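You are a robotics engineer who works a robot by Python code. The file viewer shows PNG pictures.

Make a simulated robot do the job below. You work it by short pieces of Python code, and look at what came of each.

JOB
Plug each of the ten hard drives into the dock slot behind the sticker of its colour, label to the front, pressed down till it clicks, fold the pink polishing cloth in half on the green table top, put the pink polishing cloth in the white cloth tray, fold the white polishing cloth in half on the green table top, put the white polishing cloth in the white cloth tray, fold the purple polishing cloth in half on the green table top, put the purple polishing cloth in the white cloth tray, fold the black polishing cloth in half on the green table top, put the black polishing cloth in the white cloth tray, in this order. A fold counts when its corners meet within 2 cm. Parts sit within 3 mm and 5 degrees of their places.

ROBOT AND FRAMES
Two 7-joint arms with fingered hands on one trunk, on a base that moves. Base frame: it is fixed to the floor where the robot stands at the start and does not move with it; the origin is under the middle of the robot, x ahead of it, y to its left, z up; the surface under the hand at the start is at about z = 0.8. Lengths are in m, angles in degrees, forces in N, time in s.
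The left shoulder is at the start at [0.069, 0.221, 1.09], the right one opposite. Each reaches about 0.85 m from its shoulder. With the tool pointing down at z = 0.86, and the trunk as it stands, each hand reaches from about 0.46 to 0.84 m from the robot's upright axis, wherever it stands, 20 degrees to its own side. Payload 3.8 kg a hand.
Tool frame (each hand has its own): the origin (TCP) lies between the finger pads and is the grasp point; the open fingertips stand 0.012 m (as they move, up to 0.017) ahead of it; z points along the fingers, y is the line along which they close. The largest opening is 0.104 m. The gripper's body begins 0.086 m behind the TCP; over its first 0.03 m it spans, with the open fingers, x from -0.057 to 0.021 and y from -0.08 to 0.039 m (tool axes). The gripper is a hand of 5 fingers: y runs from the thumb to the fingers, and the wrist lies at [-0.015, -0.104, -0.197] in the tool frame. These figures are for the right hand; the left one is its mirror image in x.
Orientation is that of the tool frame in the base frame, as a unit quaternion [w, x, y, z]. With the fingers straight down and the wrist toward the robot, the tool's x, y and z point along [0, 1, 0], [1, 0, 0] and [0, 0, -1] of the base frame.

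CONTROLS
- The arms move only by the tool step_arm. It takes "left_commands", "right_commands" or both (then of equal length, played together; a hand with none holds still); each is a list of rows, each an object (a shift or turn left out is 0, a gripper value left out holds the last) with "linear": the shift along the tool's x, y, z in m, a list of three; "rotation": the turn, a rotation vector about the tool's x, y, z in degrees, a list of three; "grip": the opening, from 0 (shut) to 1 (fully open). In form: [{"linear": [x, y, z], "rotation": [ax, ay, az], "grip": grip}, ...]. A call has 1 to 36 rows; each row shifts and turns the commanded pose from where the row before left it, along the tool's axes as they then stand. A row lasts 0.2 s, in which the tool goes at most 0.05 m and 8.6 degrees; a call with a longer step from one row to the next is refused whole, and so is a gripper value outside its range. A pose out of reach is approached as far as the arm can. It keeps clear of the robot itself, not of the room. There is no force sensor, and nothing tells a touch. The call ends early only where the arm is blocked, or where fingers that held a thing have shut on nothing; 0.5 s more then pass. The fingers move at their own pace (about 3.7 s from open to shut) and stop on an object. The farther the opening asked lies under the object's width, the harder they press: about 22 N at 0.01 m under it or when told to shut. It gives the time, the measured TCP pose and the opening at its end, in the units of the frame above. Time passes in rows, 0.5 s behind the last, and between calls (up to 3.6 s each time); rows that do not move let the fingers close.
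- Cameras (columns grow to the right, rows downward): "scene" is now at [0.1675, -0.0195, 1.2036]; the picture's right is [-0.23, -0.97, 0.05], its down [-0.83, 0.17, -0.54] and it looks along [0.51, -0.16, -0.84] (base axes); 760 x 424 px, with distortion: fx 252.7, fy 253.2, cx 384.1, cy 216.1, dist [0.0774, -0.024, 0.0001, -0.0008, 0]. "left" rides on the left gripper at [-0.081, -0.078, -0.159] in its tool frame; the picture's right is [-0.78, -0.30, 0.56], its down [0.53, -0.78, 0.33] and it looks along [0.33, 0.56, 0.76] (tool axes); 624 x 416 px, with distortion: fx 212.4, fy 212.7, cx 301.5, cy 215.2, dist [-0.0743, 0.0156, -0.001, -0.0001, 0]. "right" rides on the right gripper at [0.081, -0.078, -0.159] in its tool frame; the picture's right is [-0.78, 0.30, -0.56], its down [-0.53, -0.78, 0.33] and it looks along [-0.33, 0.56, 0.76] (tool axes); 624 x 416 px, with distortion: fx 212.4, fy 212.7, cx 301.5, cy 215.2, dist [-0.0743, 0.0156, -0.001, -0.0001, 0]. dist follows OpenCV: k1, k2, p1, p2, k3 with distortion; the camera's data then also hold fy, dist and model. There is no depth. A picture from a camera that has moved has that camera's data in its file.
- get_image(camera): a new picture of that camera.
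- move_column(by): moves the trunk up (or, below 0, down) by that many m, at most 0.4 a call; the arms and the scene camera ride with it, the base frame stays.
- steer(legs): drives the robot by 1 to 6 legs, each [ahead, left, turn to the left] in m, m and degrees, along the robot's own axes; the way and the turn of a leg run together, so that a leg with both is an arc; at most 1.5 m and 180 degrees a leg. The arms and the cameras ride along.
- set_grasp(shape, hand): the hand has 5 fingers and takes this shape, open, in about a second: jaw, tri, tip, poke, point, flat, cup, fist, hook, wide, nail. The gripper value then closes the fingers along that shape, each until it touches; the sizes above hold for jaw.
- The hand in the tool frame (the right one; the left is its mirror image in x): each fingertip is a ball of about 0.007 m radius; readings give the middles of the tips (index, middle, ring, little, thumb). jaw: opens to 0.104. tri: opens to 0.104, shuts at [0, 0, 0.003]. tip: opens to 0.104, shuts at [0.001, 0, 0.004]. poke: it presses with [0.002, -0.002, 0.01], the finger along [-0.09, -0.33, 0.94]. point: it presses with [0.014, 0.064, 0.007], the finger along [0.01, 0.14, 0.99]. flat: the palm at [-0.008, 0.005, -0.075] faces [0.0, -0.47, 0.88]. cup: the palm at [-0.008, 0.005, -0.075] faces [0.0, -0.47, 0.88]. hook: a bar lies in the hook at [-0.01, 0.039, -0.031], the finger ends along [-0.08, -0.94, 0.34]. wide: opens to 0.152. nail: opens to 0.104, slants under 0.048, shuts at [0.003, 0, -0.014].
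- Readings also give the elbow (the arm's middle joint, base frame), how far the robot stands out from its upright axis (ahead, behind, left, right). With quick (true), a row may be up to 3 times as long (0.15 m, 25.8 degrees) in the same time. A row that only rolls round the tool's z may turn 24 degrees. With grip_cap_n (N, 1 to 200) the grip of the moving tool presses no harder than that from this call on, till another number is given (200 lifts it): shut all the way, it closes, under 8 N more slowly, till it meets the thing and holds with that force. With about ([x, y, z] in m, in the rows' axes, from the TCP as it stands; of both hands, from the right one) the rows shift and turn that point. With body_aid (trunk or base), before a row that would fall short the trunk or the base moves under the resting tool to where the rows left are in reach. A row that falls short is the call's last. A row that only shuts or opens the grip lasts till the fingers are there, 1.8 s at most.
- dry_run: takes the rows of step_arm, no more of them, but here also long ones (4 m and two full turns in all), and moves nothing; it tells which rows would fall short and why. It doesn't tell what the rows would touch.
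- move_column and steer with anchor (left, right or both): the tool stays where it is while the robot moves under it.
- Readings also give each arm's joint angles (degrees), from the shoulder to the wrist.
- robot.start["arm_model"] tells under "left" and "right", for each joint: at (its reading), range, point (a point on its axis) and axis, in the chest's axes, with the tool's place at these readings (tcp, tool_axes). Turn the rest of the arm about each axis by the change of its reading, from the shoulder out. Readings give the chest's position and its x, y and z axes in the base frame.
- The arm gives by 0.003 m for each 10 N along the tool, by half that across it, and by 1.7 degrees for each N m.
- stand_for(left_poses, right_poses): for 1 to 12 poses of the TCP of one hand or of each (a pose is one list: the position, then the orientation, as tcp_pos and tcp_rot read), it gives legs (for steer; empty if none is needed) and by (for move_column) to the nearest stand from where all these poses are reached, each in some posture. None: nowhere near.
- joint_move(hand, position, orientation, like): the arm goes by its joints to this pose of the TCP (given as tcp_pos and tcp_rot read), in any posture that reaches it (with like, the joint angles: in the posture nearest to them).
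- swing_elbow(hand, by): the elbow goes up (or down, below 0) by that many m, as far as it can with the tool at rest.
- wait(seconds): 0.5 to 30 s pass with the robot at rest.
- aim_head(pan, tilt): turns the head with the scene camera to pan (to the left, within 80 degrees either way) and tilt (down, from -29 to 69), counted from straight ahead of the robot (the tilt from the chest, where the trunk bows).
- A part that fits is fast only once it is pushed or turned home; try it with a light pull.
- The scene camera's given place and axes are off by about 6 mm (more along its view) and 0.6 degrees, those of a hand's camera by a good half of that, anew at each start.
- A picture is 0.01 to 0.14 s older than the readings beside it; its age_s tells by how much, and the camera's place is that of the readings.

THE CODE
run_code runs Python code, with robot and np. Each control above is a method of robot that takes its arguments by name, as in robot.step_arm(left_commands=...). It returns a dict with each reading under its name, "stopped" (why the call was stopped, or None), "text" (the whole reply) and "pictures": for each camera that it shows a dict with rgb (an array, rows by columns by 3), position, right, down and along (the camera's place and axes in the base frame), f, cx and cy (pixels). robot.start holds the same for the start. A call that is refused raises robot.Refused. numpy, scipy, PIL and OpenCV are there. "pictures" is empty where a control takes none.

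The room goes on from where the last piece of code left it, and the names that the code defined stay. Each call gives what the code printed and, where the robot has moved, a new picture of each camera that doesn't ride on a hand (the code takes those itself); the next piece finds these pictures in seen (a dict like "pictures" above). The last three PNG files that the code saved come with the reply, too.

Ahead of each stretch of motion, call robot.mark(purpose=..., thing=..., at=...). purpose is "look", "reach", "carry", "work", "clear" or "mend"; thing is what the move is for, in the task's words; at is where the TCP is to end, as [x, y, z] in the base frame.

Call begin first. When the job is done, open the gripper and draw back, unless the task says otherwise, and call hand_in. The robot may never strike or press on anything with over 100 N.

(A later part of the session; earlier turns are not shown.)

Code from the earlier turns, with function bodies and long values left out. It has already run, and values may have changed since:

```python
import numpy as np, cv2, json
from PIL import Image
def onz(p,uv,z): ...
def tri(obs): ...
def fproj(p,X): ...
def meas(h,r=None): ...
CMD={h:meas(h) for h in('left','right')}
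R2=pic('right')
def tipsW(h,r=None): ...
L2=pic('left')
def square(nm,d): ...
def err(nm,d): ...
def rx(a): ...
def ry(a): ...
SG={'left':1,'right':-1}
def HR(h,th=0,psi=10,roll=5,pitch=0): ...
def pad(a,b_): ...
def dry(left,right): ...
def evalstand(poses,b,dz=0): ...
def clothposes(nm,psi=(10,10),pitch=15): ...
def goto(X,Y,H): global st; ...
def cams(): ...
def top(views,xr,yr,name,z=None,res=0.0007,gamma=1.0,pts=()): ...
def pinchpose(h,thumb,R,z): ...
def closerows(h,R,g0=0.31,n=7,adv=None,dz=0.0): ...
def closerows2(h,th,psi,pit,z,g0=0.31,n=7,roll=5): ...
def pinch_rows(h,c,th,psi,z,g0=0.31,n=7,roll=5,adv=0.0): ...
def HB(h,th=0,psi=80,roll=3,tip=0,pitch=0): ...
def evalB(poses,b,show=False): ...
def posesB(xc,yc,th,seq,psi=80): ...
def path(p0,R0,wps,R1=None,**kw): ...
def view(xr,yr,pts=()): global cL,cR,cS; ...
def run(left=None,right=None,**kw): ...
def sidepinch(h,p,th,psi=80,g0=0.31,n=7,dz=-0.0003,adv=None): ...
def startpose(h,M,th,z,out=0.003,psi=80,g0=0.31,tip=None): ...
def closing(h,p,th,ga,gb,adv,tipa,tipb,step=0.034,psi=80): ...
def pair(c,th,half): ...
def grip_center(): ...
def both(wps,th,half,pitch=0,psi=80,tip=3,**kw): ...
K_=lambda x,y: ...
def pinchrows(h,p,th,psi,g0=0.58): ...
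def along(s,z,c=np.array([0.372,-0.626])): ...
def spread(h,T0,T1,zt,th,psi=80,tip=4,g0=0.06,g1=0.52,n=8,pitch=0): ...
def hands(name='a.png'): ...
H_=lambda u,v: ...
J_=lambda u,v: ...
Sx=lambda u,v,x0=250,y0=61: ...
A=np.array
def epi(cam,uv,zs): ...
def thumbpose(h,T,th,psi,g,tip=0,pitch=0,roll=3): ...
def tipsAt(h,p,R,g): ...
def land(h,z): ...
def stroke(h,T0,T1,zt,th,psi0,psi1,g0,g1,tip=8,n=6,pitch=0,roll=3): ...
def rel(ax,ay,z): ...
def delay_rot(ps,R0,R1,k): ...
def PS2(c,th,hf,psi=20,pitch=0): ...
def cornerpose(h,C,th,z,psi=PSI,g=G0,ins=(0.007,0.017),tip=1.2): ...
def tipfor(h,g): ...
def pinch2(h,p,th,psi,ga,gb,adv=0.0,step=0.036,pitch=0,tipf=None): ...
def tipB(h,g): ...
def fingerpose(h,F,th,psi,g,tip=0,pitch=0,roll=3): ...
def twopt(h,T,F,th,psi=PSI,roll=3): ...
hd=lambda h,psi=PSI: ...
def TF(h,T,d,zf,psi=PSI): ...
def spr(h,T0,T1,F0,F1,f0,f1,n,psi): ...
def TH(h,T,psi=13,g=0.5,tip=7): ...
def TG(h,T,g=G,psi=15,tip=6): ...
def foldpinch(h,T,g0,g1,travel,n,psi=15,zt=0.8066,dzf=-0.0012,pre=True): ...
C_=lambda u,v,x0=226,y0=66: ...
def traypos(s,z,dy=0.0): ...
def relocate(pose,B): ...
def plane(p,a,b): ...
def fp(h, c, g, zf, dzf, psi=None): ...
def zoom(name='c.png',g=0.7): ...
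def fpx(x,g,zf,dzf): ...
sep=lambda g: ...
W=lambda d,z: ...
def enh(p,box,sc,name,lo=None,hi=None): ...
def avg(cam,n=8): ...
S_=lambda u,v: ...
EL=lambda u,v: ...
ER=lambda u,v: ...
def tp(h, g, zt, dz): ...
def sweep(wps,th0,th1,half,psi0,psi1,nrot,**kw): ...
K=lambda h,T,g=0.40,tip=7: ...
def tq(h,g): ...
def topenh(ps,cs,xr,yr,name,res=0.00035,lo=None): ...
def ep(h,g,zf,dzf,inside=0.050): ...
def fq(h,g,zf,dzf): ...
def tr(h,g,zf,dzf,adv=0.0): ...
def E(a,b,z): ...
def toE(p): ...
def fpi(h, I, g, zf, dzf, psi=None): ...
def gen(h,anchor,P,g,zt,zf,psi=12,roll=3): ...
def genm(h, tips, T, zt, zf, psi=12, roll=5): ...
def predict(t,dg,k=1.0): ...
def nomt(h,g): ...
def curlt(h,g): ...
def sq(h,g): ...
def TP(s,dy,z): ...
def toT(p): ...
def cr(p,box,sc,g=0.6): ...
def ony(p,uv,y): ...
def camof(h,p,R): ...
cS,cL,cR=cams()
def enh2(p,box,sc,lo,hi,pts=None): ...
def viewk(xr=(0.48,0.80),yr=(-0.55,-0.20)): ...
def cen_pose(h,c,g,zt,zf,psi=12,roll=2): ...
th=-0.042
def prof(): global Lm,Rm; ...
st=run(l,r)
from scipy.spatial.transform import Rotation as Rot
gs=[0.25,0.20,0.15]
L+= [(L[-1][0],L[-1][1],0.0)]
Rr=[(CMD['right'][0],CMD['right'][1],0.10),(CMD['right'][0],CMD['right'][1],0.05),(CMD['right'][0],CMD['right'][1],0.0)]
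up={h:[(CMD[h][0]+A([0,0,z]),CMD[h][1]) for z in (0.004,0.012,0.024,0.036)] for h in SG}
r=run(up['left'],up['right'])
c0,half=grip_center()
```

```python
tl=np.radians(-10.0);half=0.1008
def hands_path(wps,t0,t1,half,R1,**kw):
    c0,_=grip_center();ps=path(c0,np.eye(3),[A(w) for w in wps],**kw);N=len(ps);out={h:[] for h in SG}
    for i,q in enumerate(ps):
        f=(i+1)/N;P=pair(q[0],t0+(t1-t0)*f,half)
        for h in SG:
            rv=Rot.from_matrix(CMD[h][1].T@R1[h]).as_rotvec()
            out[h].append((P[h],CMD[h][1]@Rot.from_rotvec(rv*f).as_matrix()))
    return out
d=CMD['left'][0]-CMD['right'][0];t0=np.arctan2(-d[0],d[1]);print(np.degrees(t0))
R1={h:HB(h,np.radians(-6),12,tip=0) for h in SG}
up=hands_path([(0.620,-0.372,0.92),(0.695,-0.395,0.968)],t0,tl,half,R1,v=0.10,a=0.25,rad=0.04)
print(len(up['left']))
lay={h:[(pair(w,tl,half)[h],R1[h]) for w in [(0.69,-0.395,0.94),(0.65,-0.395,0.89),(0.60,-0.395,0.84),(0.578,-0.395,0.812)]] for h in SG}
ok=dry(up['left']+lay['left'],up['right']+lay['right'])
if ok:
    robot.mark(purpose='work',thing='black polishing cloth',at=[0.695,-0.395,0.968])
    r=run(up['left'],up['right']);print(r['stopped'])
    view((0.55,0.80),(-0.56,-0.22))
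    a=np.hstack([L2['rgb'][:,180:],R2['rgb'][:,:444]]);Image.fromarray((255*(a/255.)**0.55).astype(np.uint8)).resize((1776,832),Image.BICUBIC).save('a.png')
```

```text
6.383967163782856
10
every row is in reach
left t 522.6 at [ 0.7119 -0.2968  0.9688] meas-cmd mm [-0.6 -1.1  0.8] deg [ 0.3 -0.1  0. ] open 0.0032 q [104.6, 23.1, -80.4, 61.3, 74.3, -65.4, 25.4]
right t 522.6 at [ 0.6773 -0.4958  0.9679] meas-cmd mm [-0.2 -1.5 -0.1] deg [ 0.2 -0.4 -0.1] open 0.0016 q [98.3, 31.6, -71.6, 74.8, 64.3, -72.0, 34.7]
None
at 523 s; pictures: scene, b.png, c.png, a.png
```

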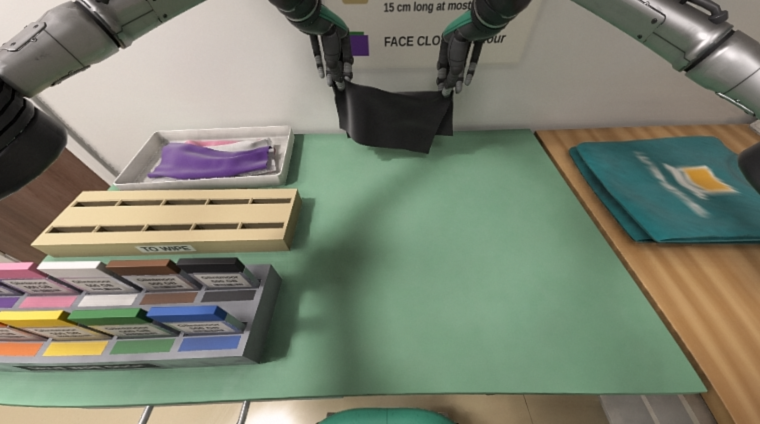

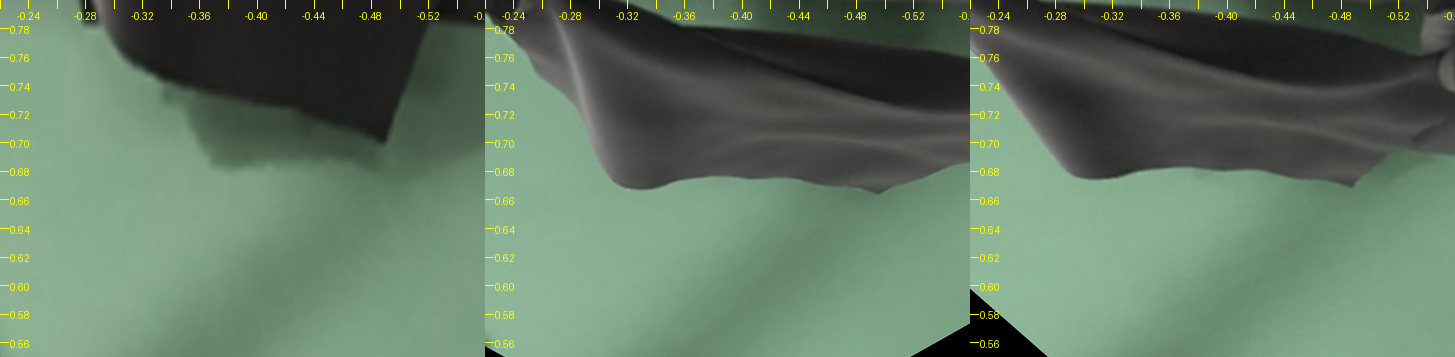

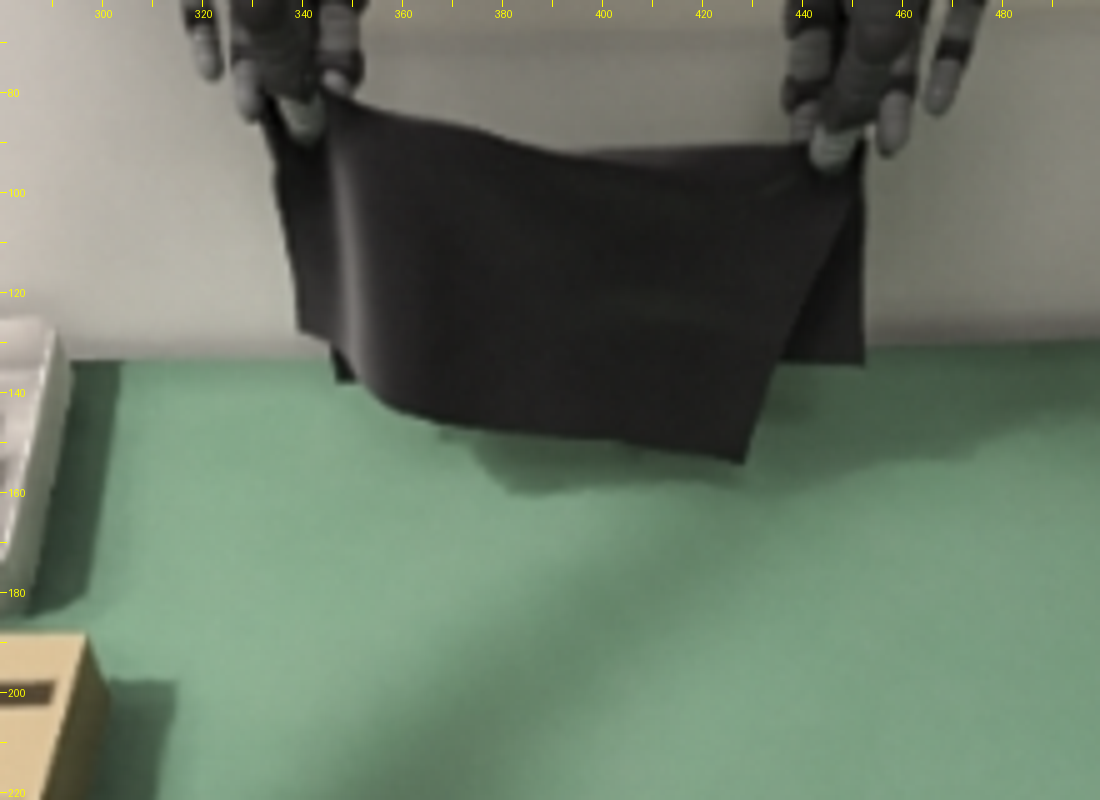

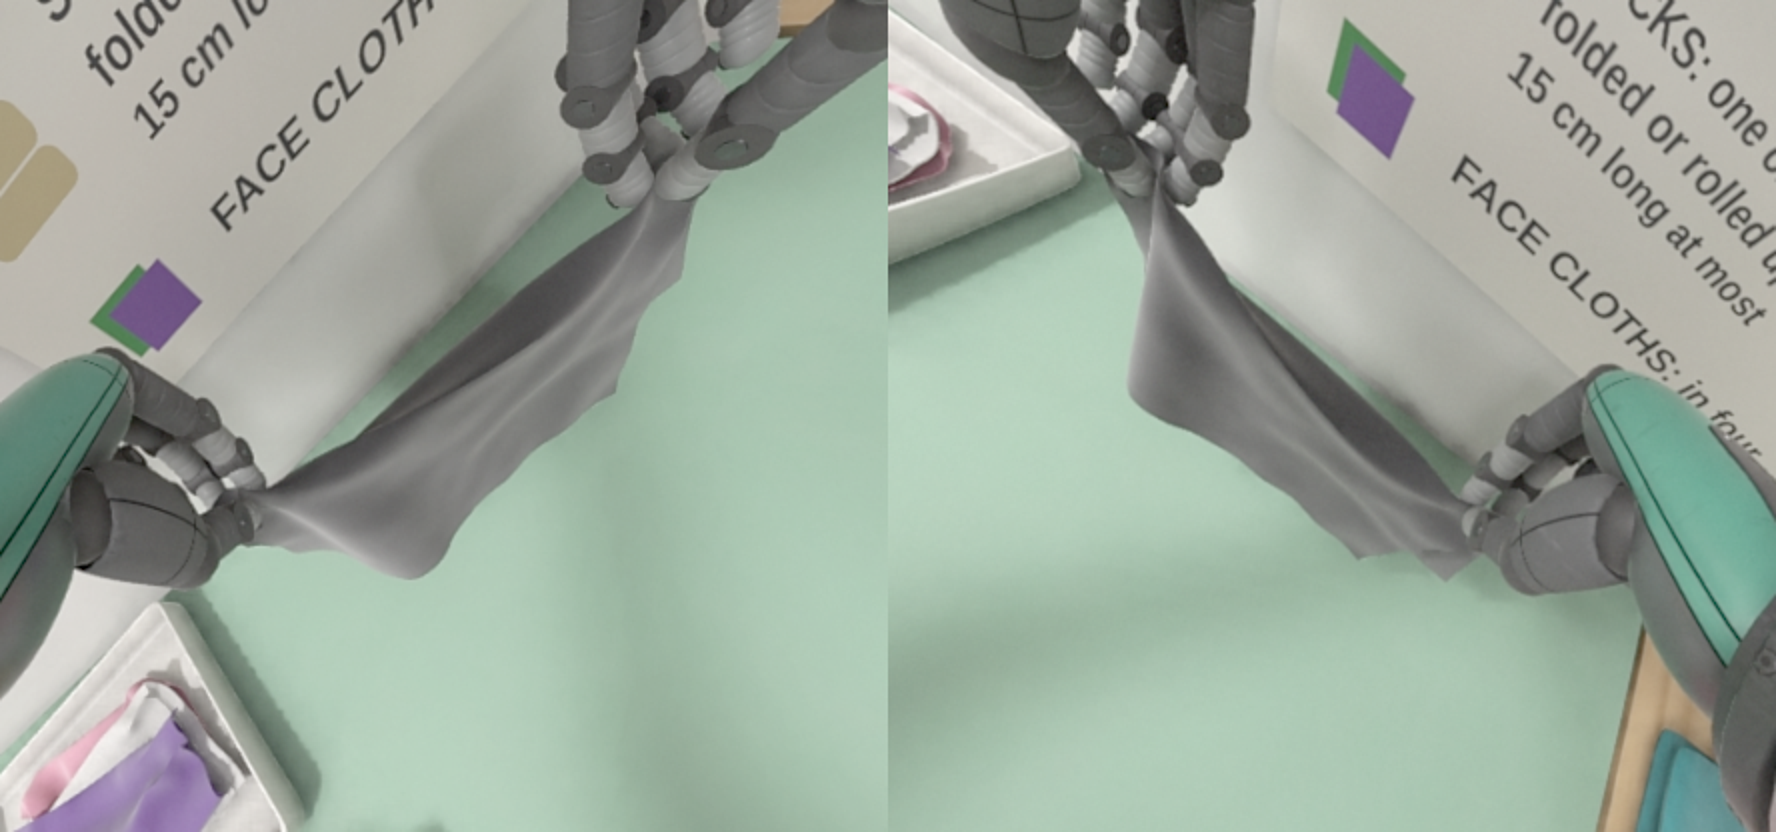

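```python
print('NR',tri([(cS,(428.5,154)),(cL,(488,196)),(cR,(235,279))]) if True else 0)
print('FR',tri([(cS,(452.5,134.5)),(cL,(521.5,138.5)),(cR,(279,290))]))
```

```text
NR (array([ 0.66024941, -0.4813424 ,  0.83126089]), [array([ 0.6, -0.1]), array([-1.5, -1.1]), array([-1.7,  0.7])])
FR (array([ 0.66705821, -0.53009662,  0.87647218]), [array([ 0.6, -0.3]), array([-1.5, -0.3]), array([-1.3,  0.6])])
at 523 s; pictures: none, as the robot has not moved
```

```python
tl2=np.radians(-10.5)
wps=[(0.700,-0.400,0.945),(0.688,-0.403,0.934),(0.655,-0.405,0.925),(0.622,-0.407,0.904),(0.590,-0.409,0.873),(0.561,-0.410,0.839),(0.541,-0.410,0.8135)]
lay=hands_path(wps,tl,tl2,0.1012,R1,v=0.07,a=0.25,rad=0.02)
N=len(lay['left']);print(N,[(q[0][[0,2]].round(3)) for q in lay['right']])
ok=dry(lay['left'],lay['right'])
k=[i for i,q in enumerate(lay['right']) if q[0][2]<0.893][0];print(k)
if ok:
    robot.mark(purpose='work',thing='black polishing cloth',at=[0.541,-0.41,0.8135])
    r=run(lay['left'][:k+1],lay['right'][:k+1]);print(r['stopped'])
    viewk((0.50,0.78),(-0.58,-0.24))
```

```text
18 [array([0.679, 0.962]), array([0.68 , 0.949]), array([0.674, 0.938]), array([0.662, 0.932]), array([0.648, 0.928]), array([0.635, 0.923]), array([0.623, 0.916]), array([0.612, 0.908]), array([0.601, 0.9  ]), array([0.59 , 0.891]), array([0.58 , 0.881]), array([0.571, 0.871]), array([0.561, 0.861]), array([0.552, 0.85 ]), array([0.543, 0.84 ]), array([0.535, 0.829]), array([0.526, 0.818]), array([0.523, 0.814])]
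every row is in reach
9
left t 526.1 at [ 0.6261 -0.309   0.8906] meas-cmd mm [-0.2 -0.7 -0.1] deg [ 0.2 -0.3  0.1] open 0.0032 q [99.5, 35.8, -87.2, 90.9, 64.0, -62.0, 46.5]
right t 526.1 at [ 0.5898 -0.509   0.8906] meas-cmd mm [-0.4 -1.6 -0.1] deg [ 0.2  0.  -0.2] open 0.0016 q [89.9, 48.0, -75.8, 102.0, 58.6, -68.4, 48.5]
None
at 526 s; pictures: scene, c.png, b.png, a.png
```

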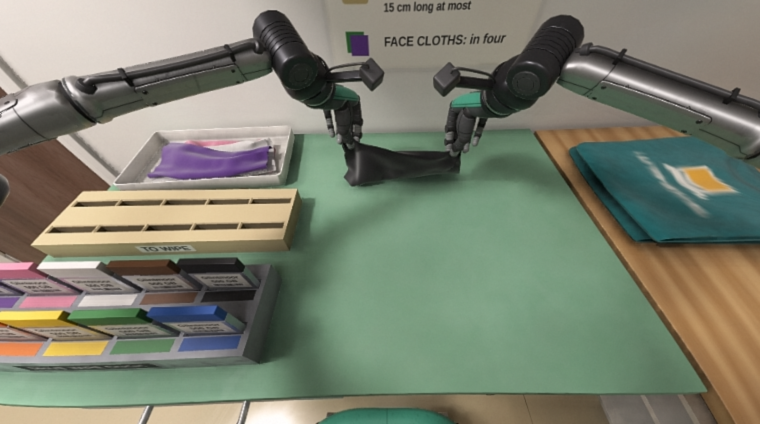

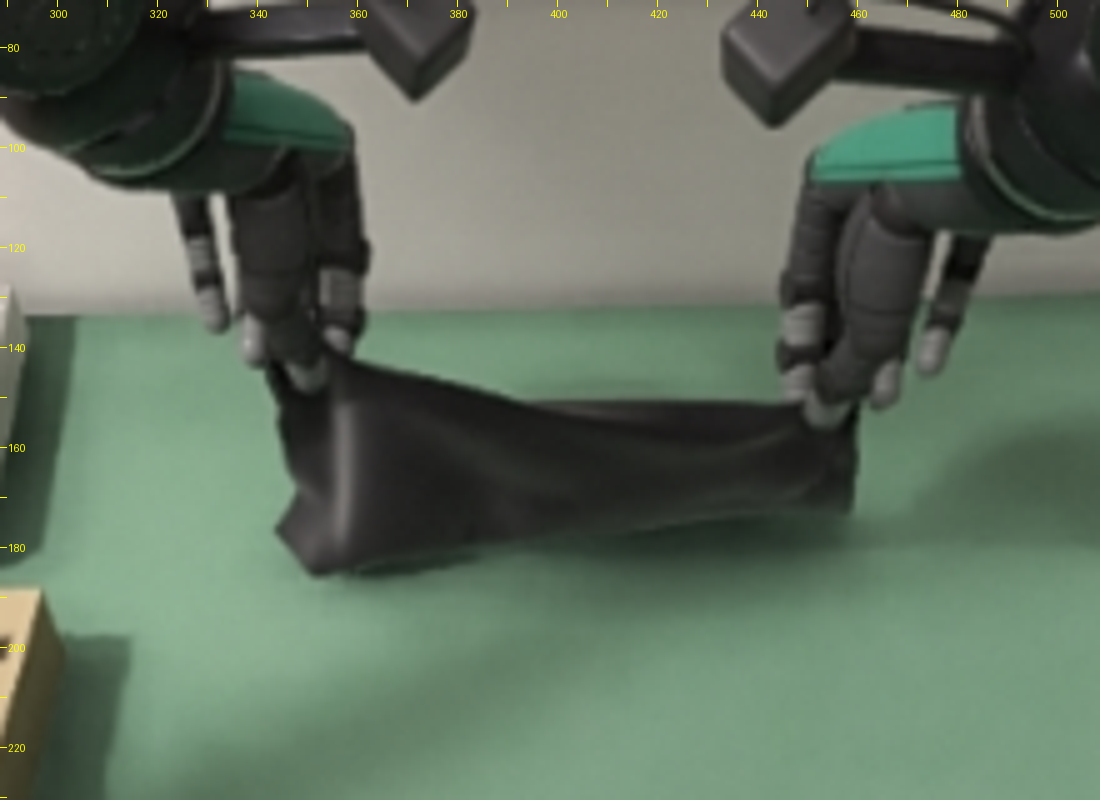

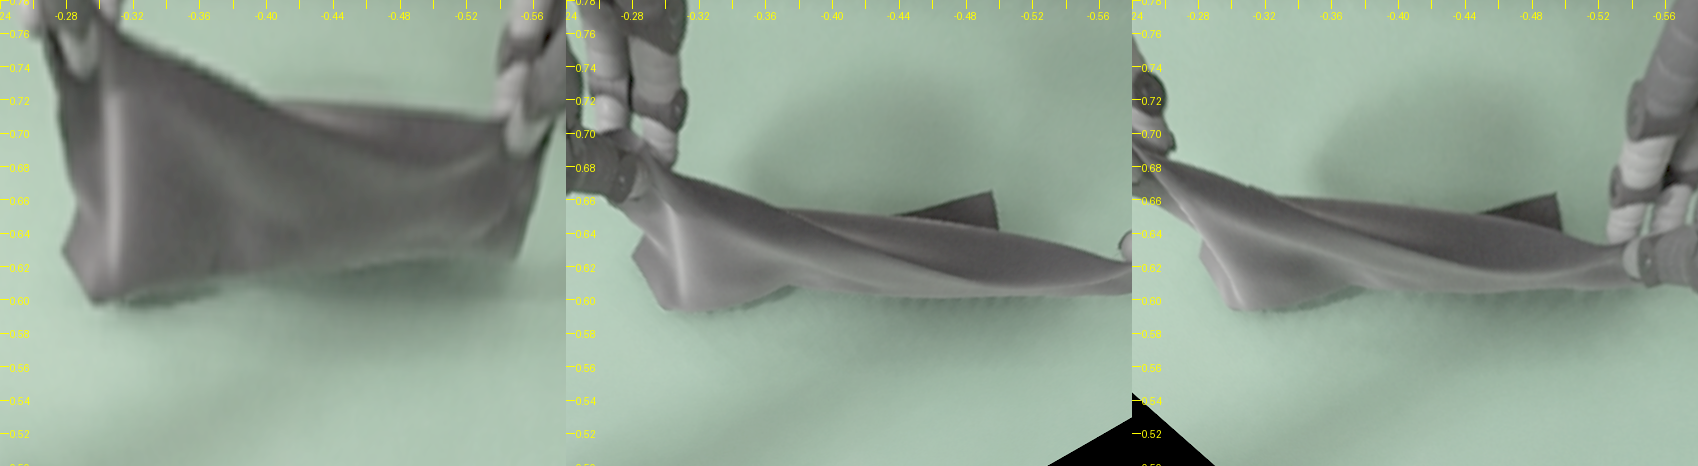

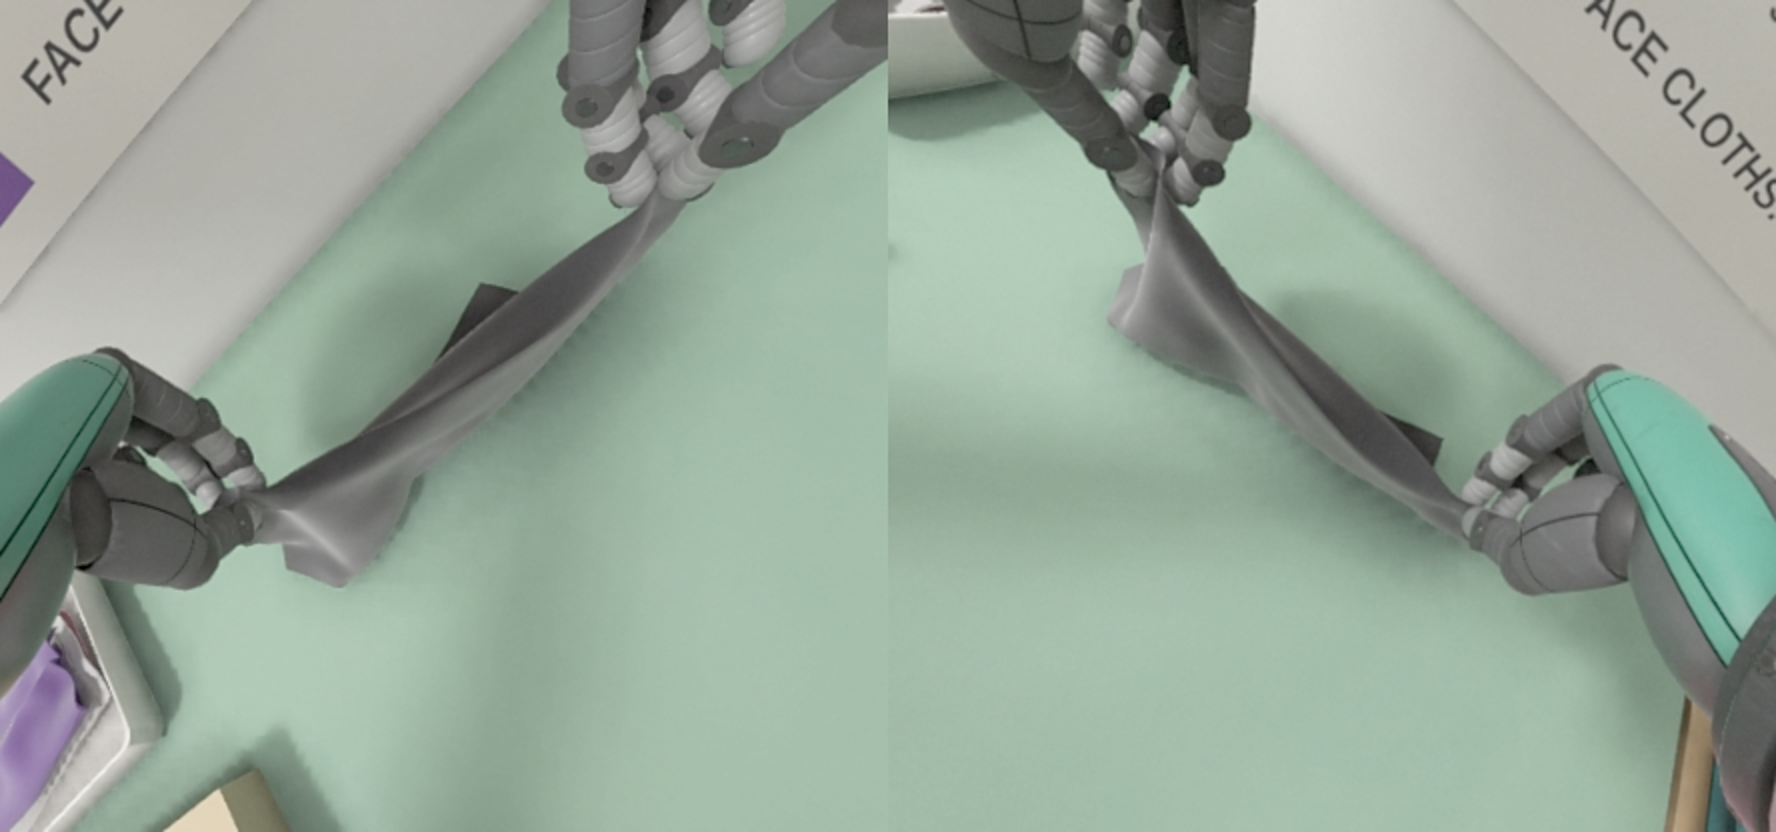

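```python
def two(Lw,Rw,n,sep3=0.2024,R1=None):
    # left/right polylines (x,z) with own y for left; right y follows from the separation
    pl=path(CMD['left'][0],np.eye(3),[A(w) for w in Lw],n=n,rad=0.02,v=0.07,a=0.25)
    pr=path(CMD['right'][0],np.eye(3),[A([w[0],CMD['right'][0][1],w[1]]) for w in Rw],n=n,rad=0.02,v=0.07,a=0.25)
    out={'left':[],'right':[]}
    for i,(a,b) in enumerate(zip(pl,pr)):
        a=a[0];b=b[0].copy();b[1]=a[1]-np.sqrt(sep3**2-(a[0]-b[0])**2-(a[2]-b[2])**2)
        for h,p in (('left',a),('right',b)):
            R=CMD[h][1]
            if R1: R=R@Rot.from_rotvec(Rot.from_matrix(R.T@R1[h]).as_rotvec()*(i+1)/n).as_matrix()
            out[h].append((p,R))
    return out
s1=two([(0.612,-0.311,0.908),(0.578,-0.316,0.907),(0.562,-0.319,0.902)],[(0.577,0.886),(0.555,0.872),(0.545,0.863)],6)
rest={'left':[(A([0.528,-0.325,0.877]),R1['left']),(A([0.497,-0.328,0.8135]),R1['left'])],'right':[(A([0.52,-0.525,0.845]),R1['right']),(A([0.49,-0.53,0.8135]),R1['right'])]}
ok=dry(s1['left']+rest['left'],s1['right']+rest['right'])
if ok:
    r=run(s1['left'],s1['right']);print(r['stopped'])
    viewk((0.47,0.75),(-0.60,-0.26))
```

```text
every row is in reach
left t 527.8 at [ 0.5617 -0.3192  0.9025] meas-cmd mm [-0.3 -0.2  0.5] deg [ 0.3 -0.4  0.2] open 0.0032 q [99.8, 40.7, -86.1, 106.6, 60.5, -68.2, 56.4]
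right t 527.8 at [ 0.5446 -0.5181  0.8625] meas-cmd mm [-0.4 -1.2 -0.5] deg [ 0.2  0.  -0.2] open 0.0016 q [85.5, 55.3, -76.3, 112.9, 54.7, -67.2, 53.4]
None
at 528 s; pictures: scene, c.png, b.png, a.png
```

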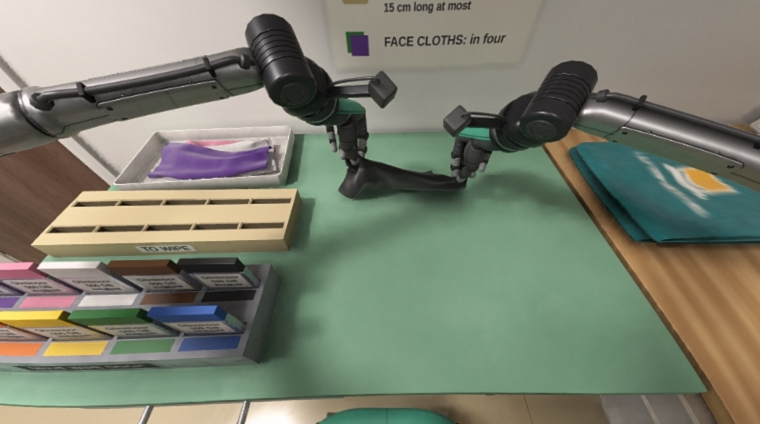

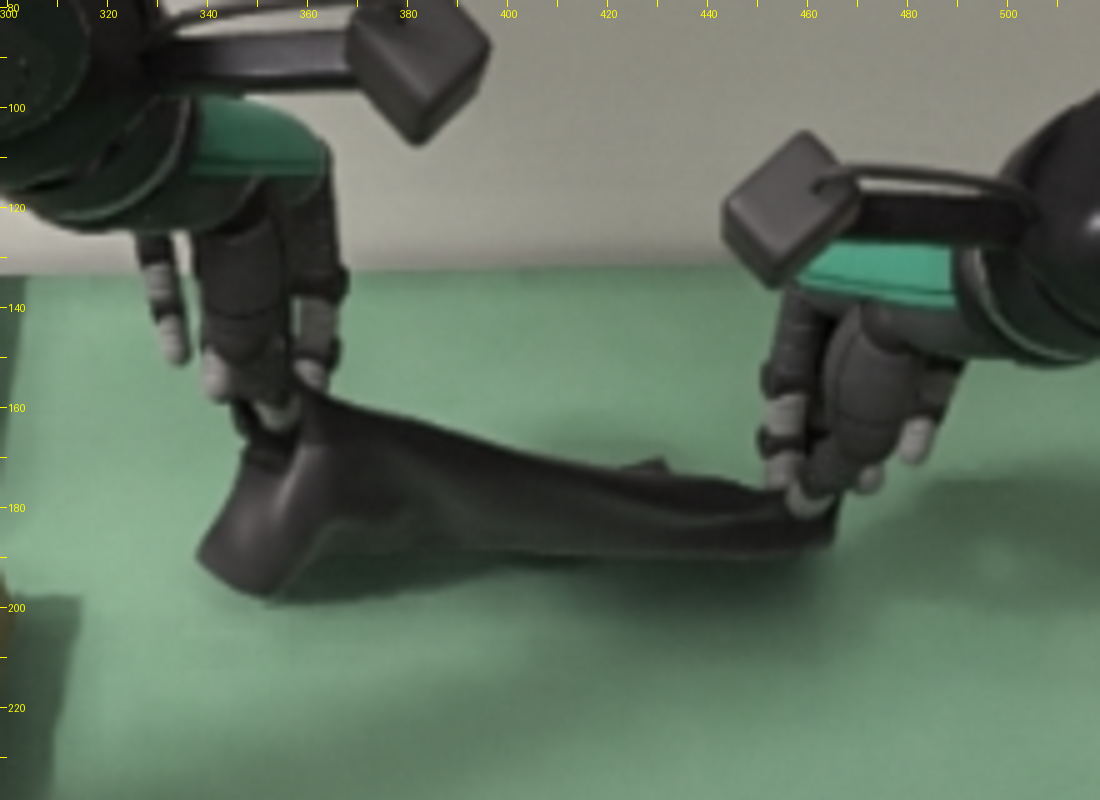

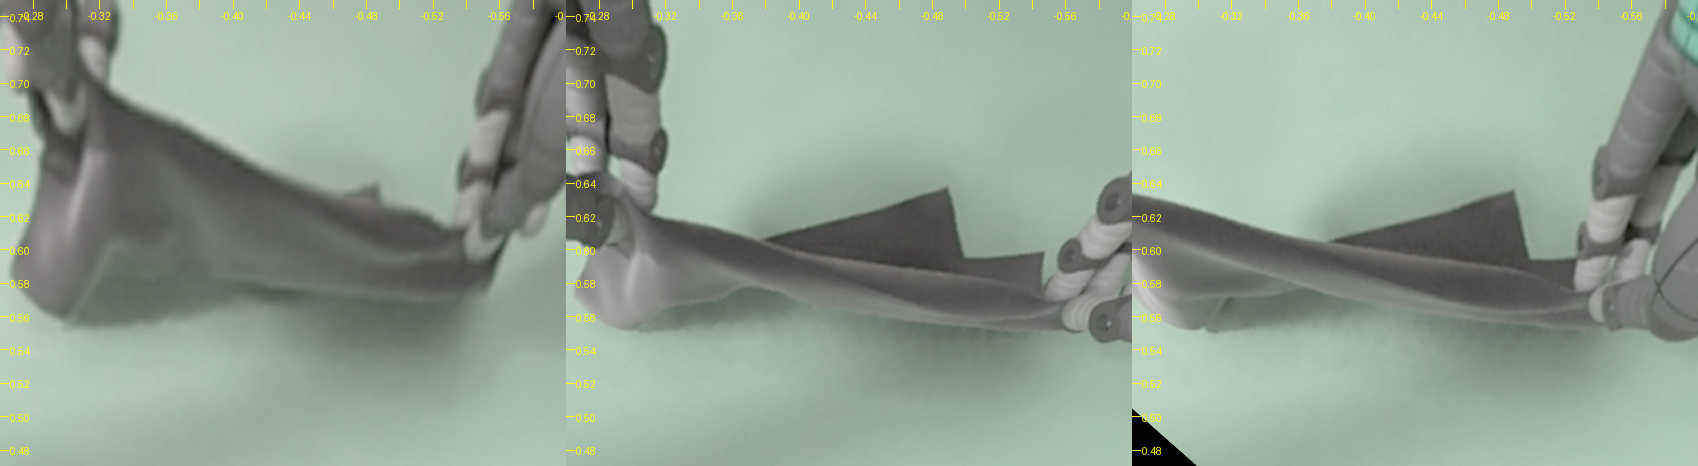

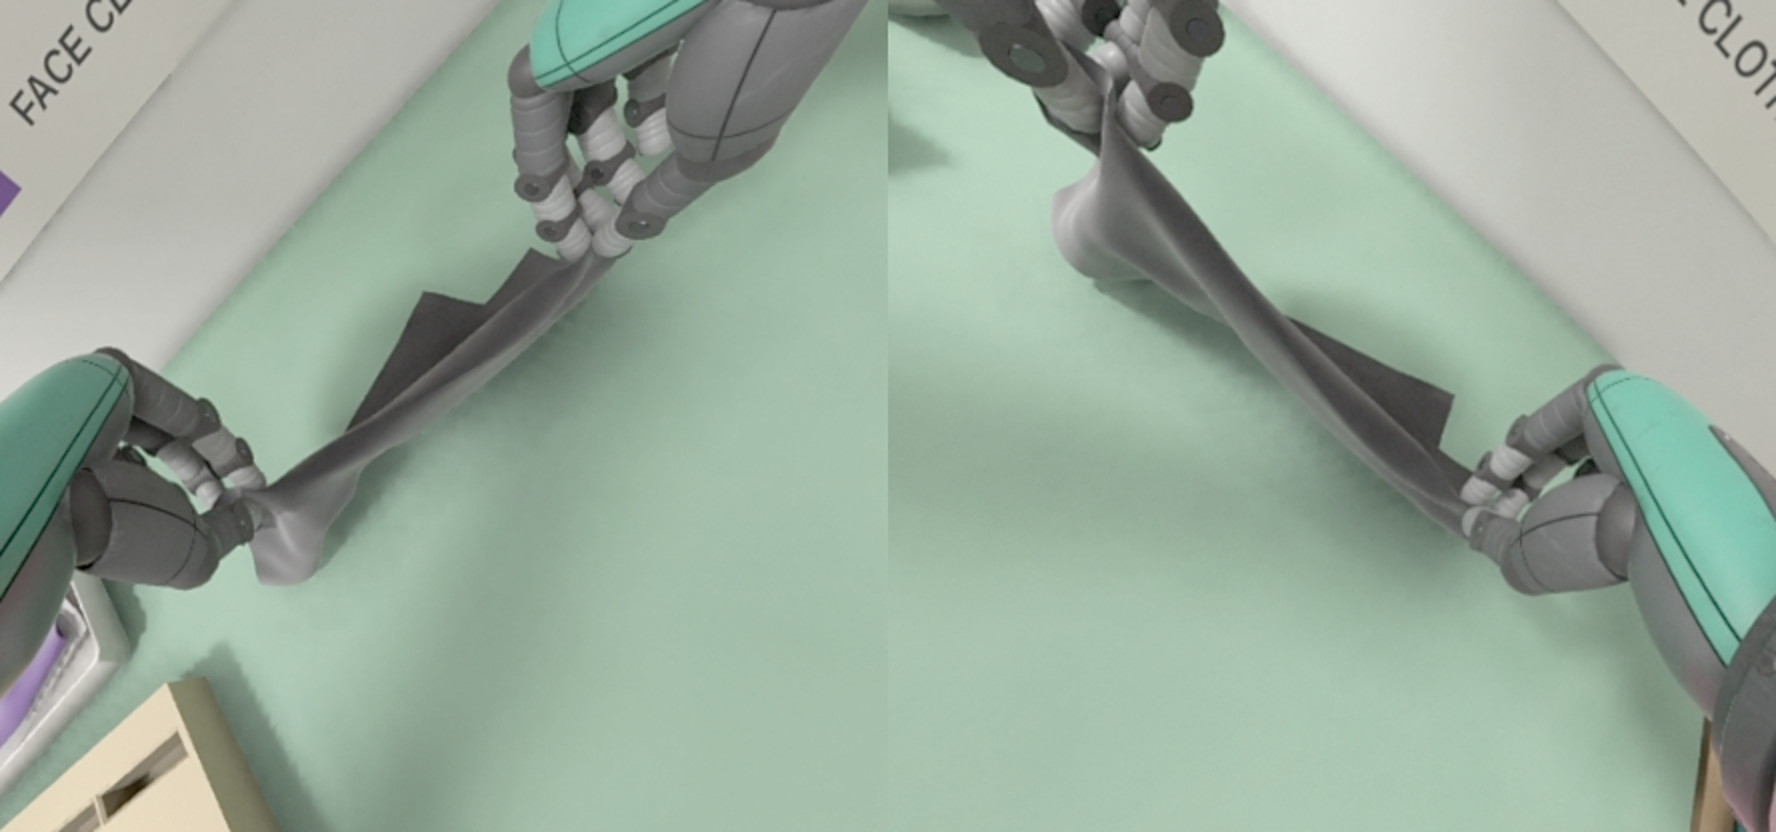

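```python
Lm=avg('left',6);Rm=avg('right',6);Sm=avg('scene',6)
a=enh2(Sm,(325,140,405,210),7,10,110);b=enh2(Lm,(285,225,365,295),7,10,150);c=enh2(Rm,(60,80,160,150),7,10,150)
Image.fromarray(np.hstack([a,b,c])).save('t.png')
```

```text
at 528 s; pictures: t.png
```

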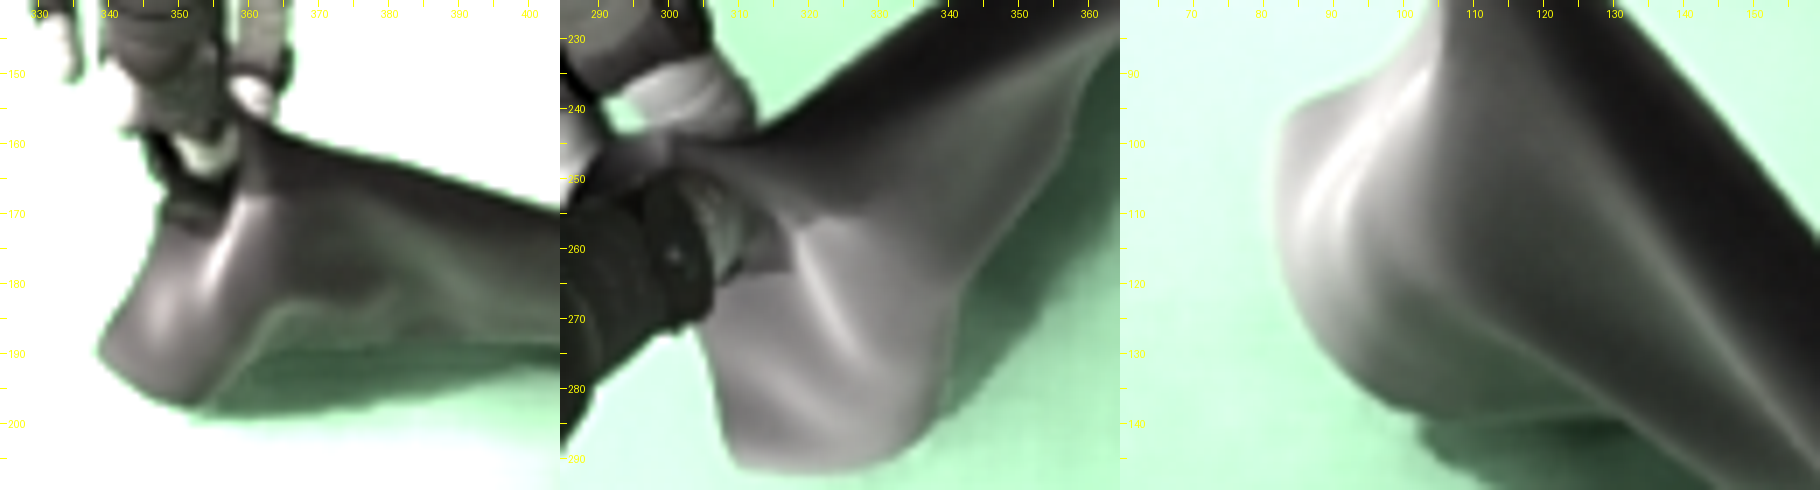

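```python
print('NL',tri([(cS,(338.5,189.5)),(cL,(309.5,290)),(cR,(84,96))]))
print('tip',tri([(cS,(352,197.5)),(cL,(330,291))]))
print('kink',tri([(cS,(360.5,167.5)),(cL,(319,256.5)),(cR,(104.5,88))]))
print('kink edge',tri([(cS,(347.5,171)),(cL,(308,264.5))]))
print('notch',tri([(cS,(364,183)),(cL,(341.5,266))]))
print(cS['position'],cL['position'],cR['position'])
```

```text
NL (array([ 0.56830449, -0.2719643 ,  0.81779872]), [array([ 0.2, -0.1]), array([-1.2, -0.8]), array([-1.4,  1.5])])
tip (array([ 0.54577664, -0.29739854,  0.81716864]), [array([-1.8, -0.8]), array([ 3.3, -1.4])])
kink (array([ 0.553529  , -0.32601492,  0.88467595]), [array([0.6, 1.5]), array([0.7, 0.3]), array([ 0.6, -5.4])])
kink edge (array([ 0.56990234, -0.30105863,  0.86413302]), [array([2.2, 1. ]), array([-4. ,  1.8])])
notch (array([ 0.54337357, -0.33020308,  0.85704157]), [array([0.3, 0.1]), array([-0.6,  0.3])])
[ 0.17329027 -0.35563872  1.20708117] [ 0.46147111 -0.36790154  1.06026627] [ 0.45782808 -0.45596708  1.03032343]
at 528 s; pictures: none, as the robot has not moved
```

```python
robot.mark(purpose='mend',thing='black polishing cloth',at=[0.71,-0.40,0.947])
s1=two([(0.585,-0.317,0.922),(0.64,-0.31,0.932),(0.715,-0.303,0.930)],[(0.585,0.915),(0.64,0.958),(0.712,0.966)],11,sep3=0.2028)
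ok=dry(s1['left'],s1['right'])
if ok:
    r=run(s1['left'],s1['right']);print(r['stopped'])
    view((0.55,0.80),(-0.56,-0.22))
    a=np.hstack([L2['rgb'][:,180:],R2['rgb'][:,:444]]);Image.fromarray((255*(a/255.)**0.55).astype(np.uint8)).resize((1776,832),Image.BICUBIC).save('a.png')
    Image.fromarray(enh2(avg('scene',4),(310,70,490,180),7,10,130)).save('c.png')
```

```text
every row is in reach
left t 530.5 at [ 0.7142 -0.305   0.9306] meas-cmd mm [-0.8 -2.   0.6] deg [ 0.2 -0.   0. ] open 0.0032 q [101.8, 22.5, -82.6, 61.3, 72.9, -61.5, 27.0]
right t 530.5 at [ 0.7117 -0.5041  0.9661] meas-cmd mm [-0.3 -1.5  0.1] deg [ 0.2  0.  -0. ] open 0.0016 q [99.7, 25.7, -71.9, 61.4, 66.3, -69.3, 27.4]
None
at 532 s; pictures: scene, a.png, t.png, c.png
```

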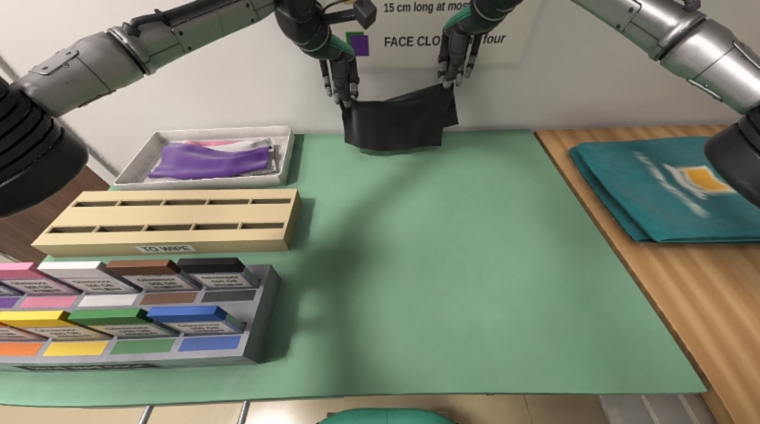

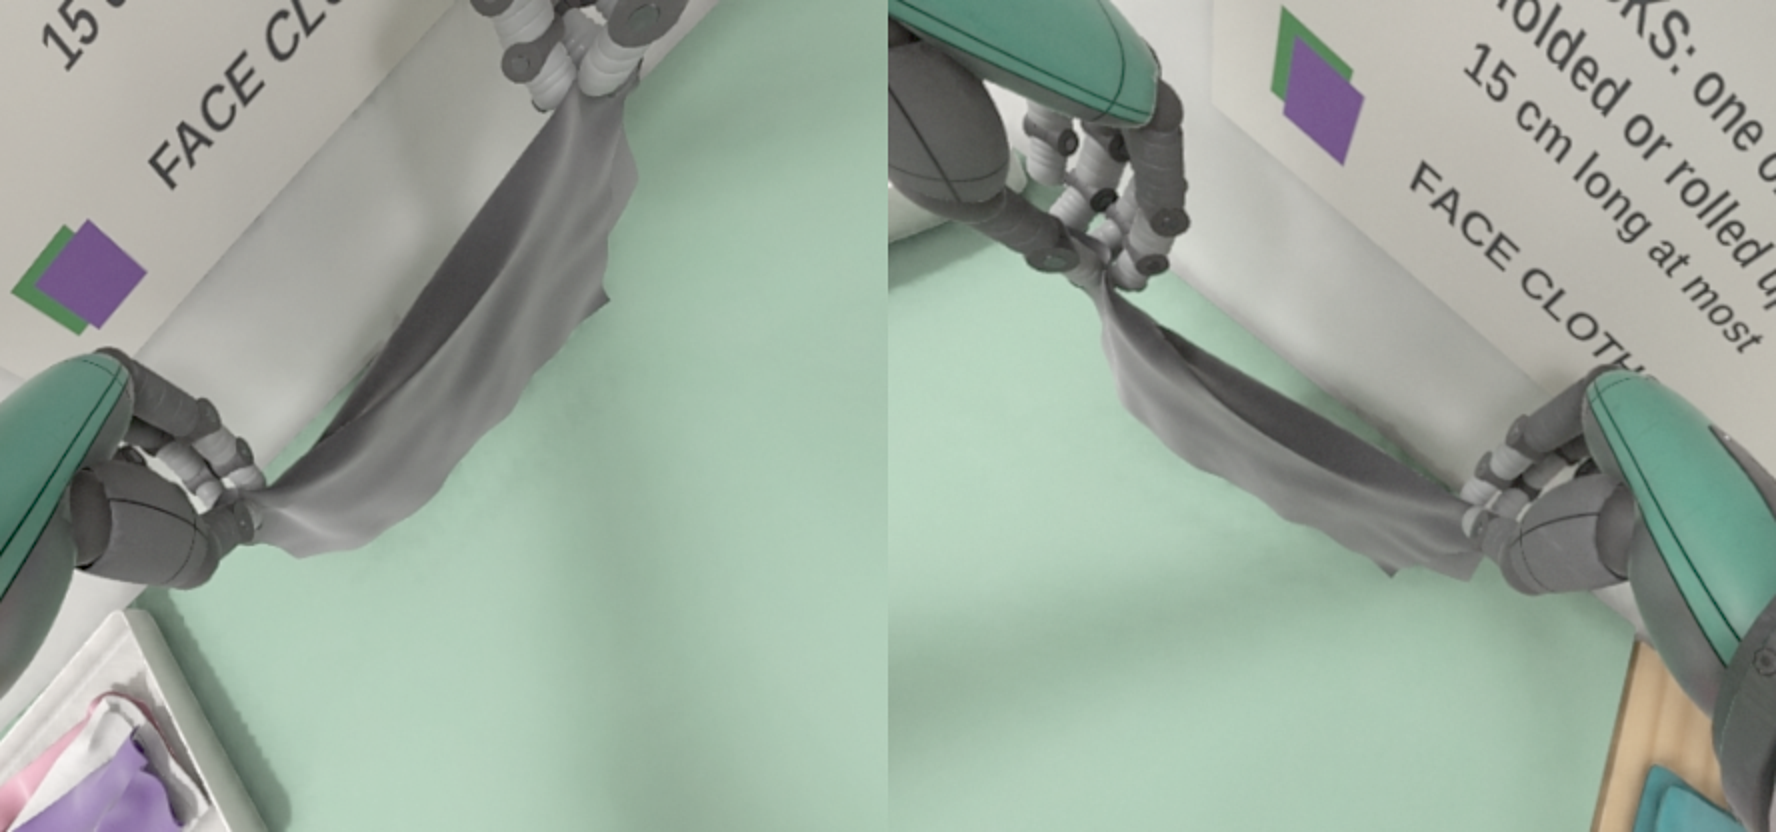

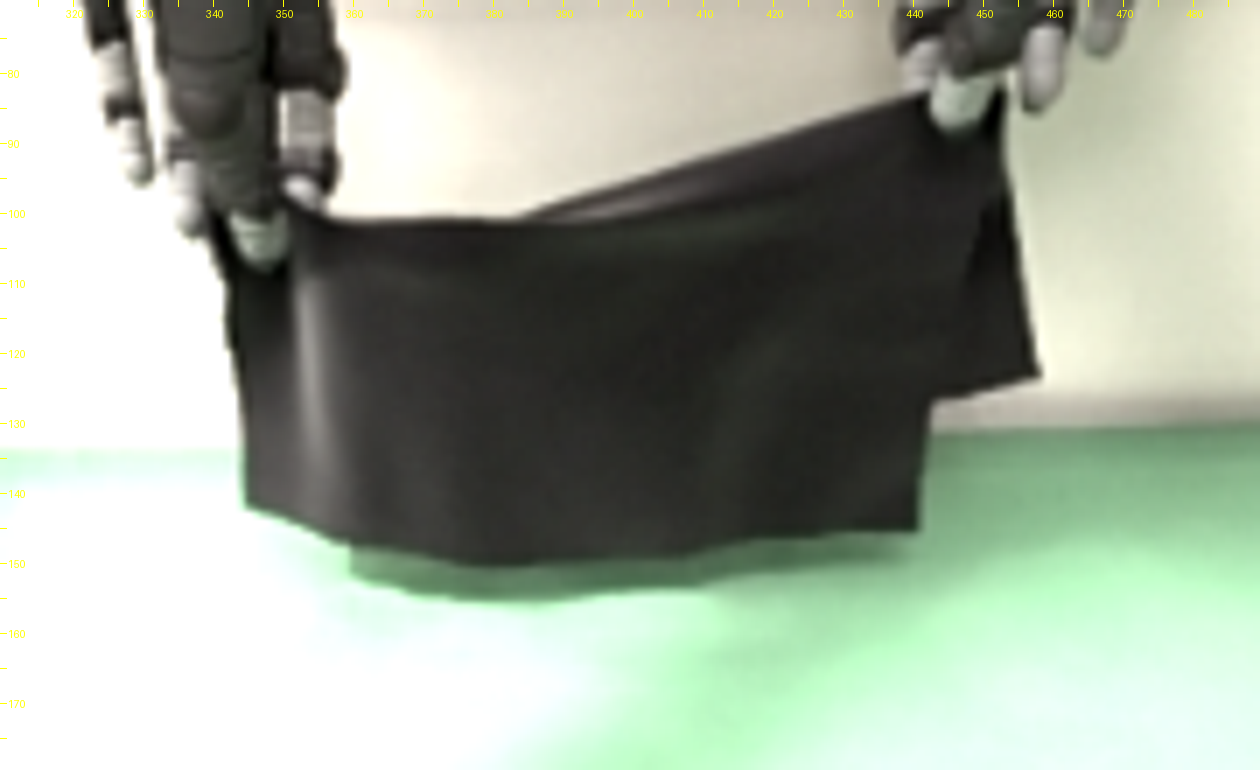

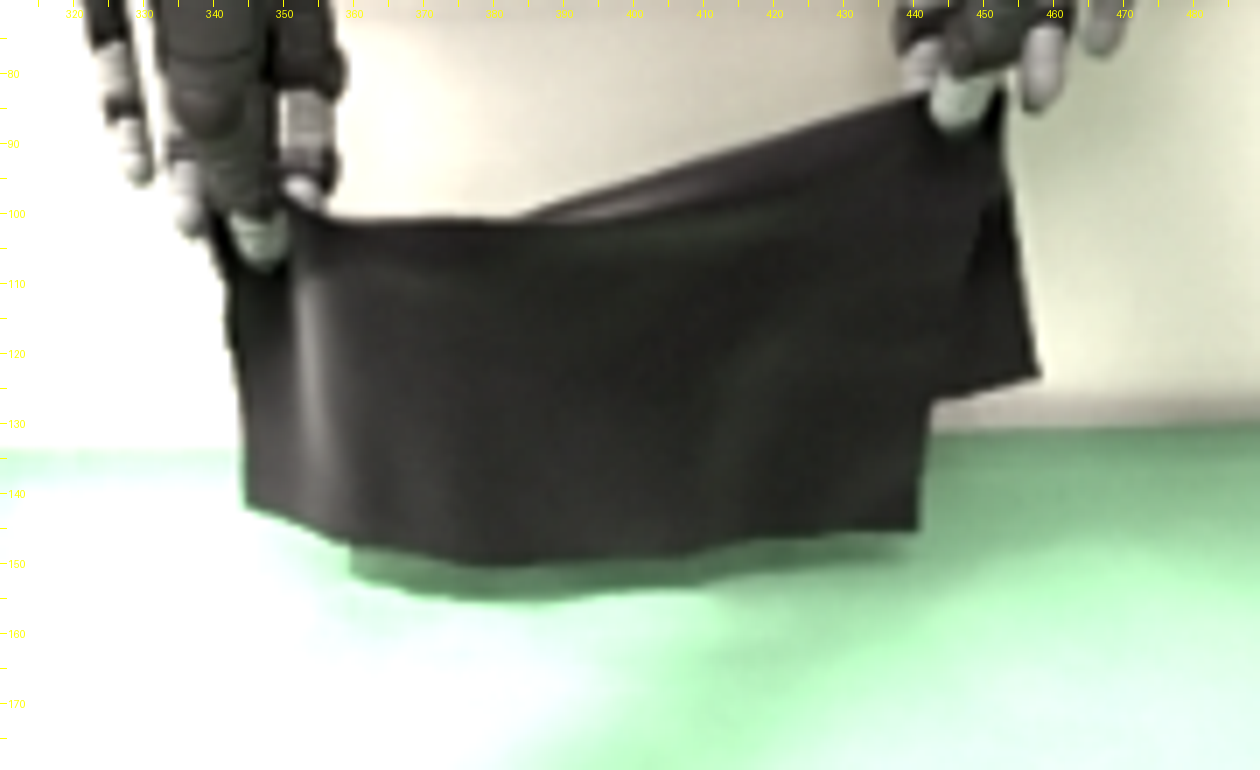

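```python
print('NR',tri([(cS,(440.5,145.3)),(cL,(484.5,150)),(cR,(253,288))]))
print('FR',tri([(cS,(458,123.3)),(cL,(498.5,89.5)),(cR,(290.5,290))]))
# lower edge: intersect scene rays with left-cam silhouette
edgeL=np.array([(300,557),(365,545),(425,507),(458,462),(505,420),(533,372),(580,322)])/2+[180,0]
from scipy.interpolate import interp1d
fL=interp1d(edgeL[:,0],edgeL[:,1],bounds_error=False,fill_value='extrapolate')
for uv in [(344.5,142),(358,147),(370,149),(382,150.2),(405,148.8),(425,146.3)]:
    best=None
    for z in np.arange(0.80,0.87,0.0005):
        X=onz(cS,uv,z);q=fproj(cL,np.array([X]))[0];e=abs(q[1]-fL(q[0]))
        if best is None or e<best[0]:best=(e,np.round(X,4),q.round(0))
    print(uv,best)
```

```text
NR (array([ 0.69424839, -0.51771324,  0.82995755]), [array([ 1.1, -0.2]), array([-3.8, -1.2]), array([-2.6,  1.8])])
FR (array([ 0.7077748 , -0.5514649 ,  0.87816921]), [array([ 0.6, -0.2]), array([-1.7, -0.2]), array([-1.2,  0.6])])
(344.5, 142) (np.float64(0.05833334589192418), array([ 0.72  , -0.2793,  0.8315]), array([325., 279.]))
(358, 147) (np.float64(0.028452375061931434), array([ 0.6978, -0.3131,  0.8315]), array([355., 274.]))
(370, 149) (np.float64(0.2436396567926522), array([ 0.6876, -0.3423,  0.832 ]), array([378., 263.]))
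(382, 150.2) (np.float64(0.05863013763681124), array([ 0.6859, -0.3712,  0.8285]), array([397., 247.]))
(405, 148.8) (np.float64(0.0885260986337073), array([ 0.6865, -0.4273,  0.8295]), array([431., 211.]))
(425, 146.3) (np.float64(0.19064021789804997), array([ 0.6937, -0.4771,  0.829 ]), array([456., 176.]))
at 532 s; pictures: none, as the robot has not moved
```

```python
robot.mark(purpose='work',thing='black polishing cloth',at=[0.555,-0.40,0.8135])
s1=two([(0.713,-0.303,0.908),(0.700,-0.303,0.900),(0.660,-0.303,0.891),(0.640,-0.303,0.882)],[(0.710,0.944),(0.697,0.936),(0.655,0.926),(0.630,0.913)],8,sep3=0.2028)
print([q[0][[0,2]].round(3) for q in s1['left']])
r=run(s1['left'],s1['right']);print(r['stopped'])
viewk((0.50,0.78),(-0.58,-0.24))
Image.fromarray(enh2(avg('scene',4),(310,110,490,220),7,10,130)).save('c.png')
```

```text
[array([0.714, 0.924]), array([0.711, 0.91 ]), array([0.701, 0.901]), array([0.687, 0.897]), array([0.673, 0.894]), array([0.659, 0.889]), array([0.646, 0.884]), array([0.64 , 0.882])]
left t 534.0 at [ 0.6396 -0.3044  0.8828] meas-cmd mm [-0.4 -1.4  0.8] deg [ 0.2 -0.3  0.1] open 0.0032 q [98.0, 34.9, -86.5, 87.5, 64.0, -60.8, 44.0]
right t 534.0 at [ 0.6297 -0.505   0.9128] meas-cmd mm [-0.3 -1.8 -0.2] deg [ 0.1 -0.3 -0.2] open 0.0016 q [92.5, 41.6, -74.3, 91.3, 60.8, -69.1, 43.0]
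None
at 534 s; pictures: scene, a.png, t.png, c.png
```

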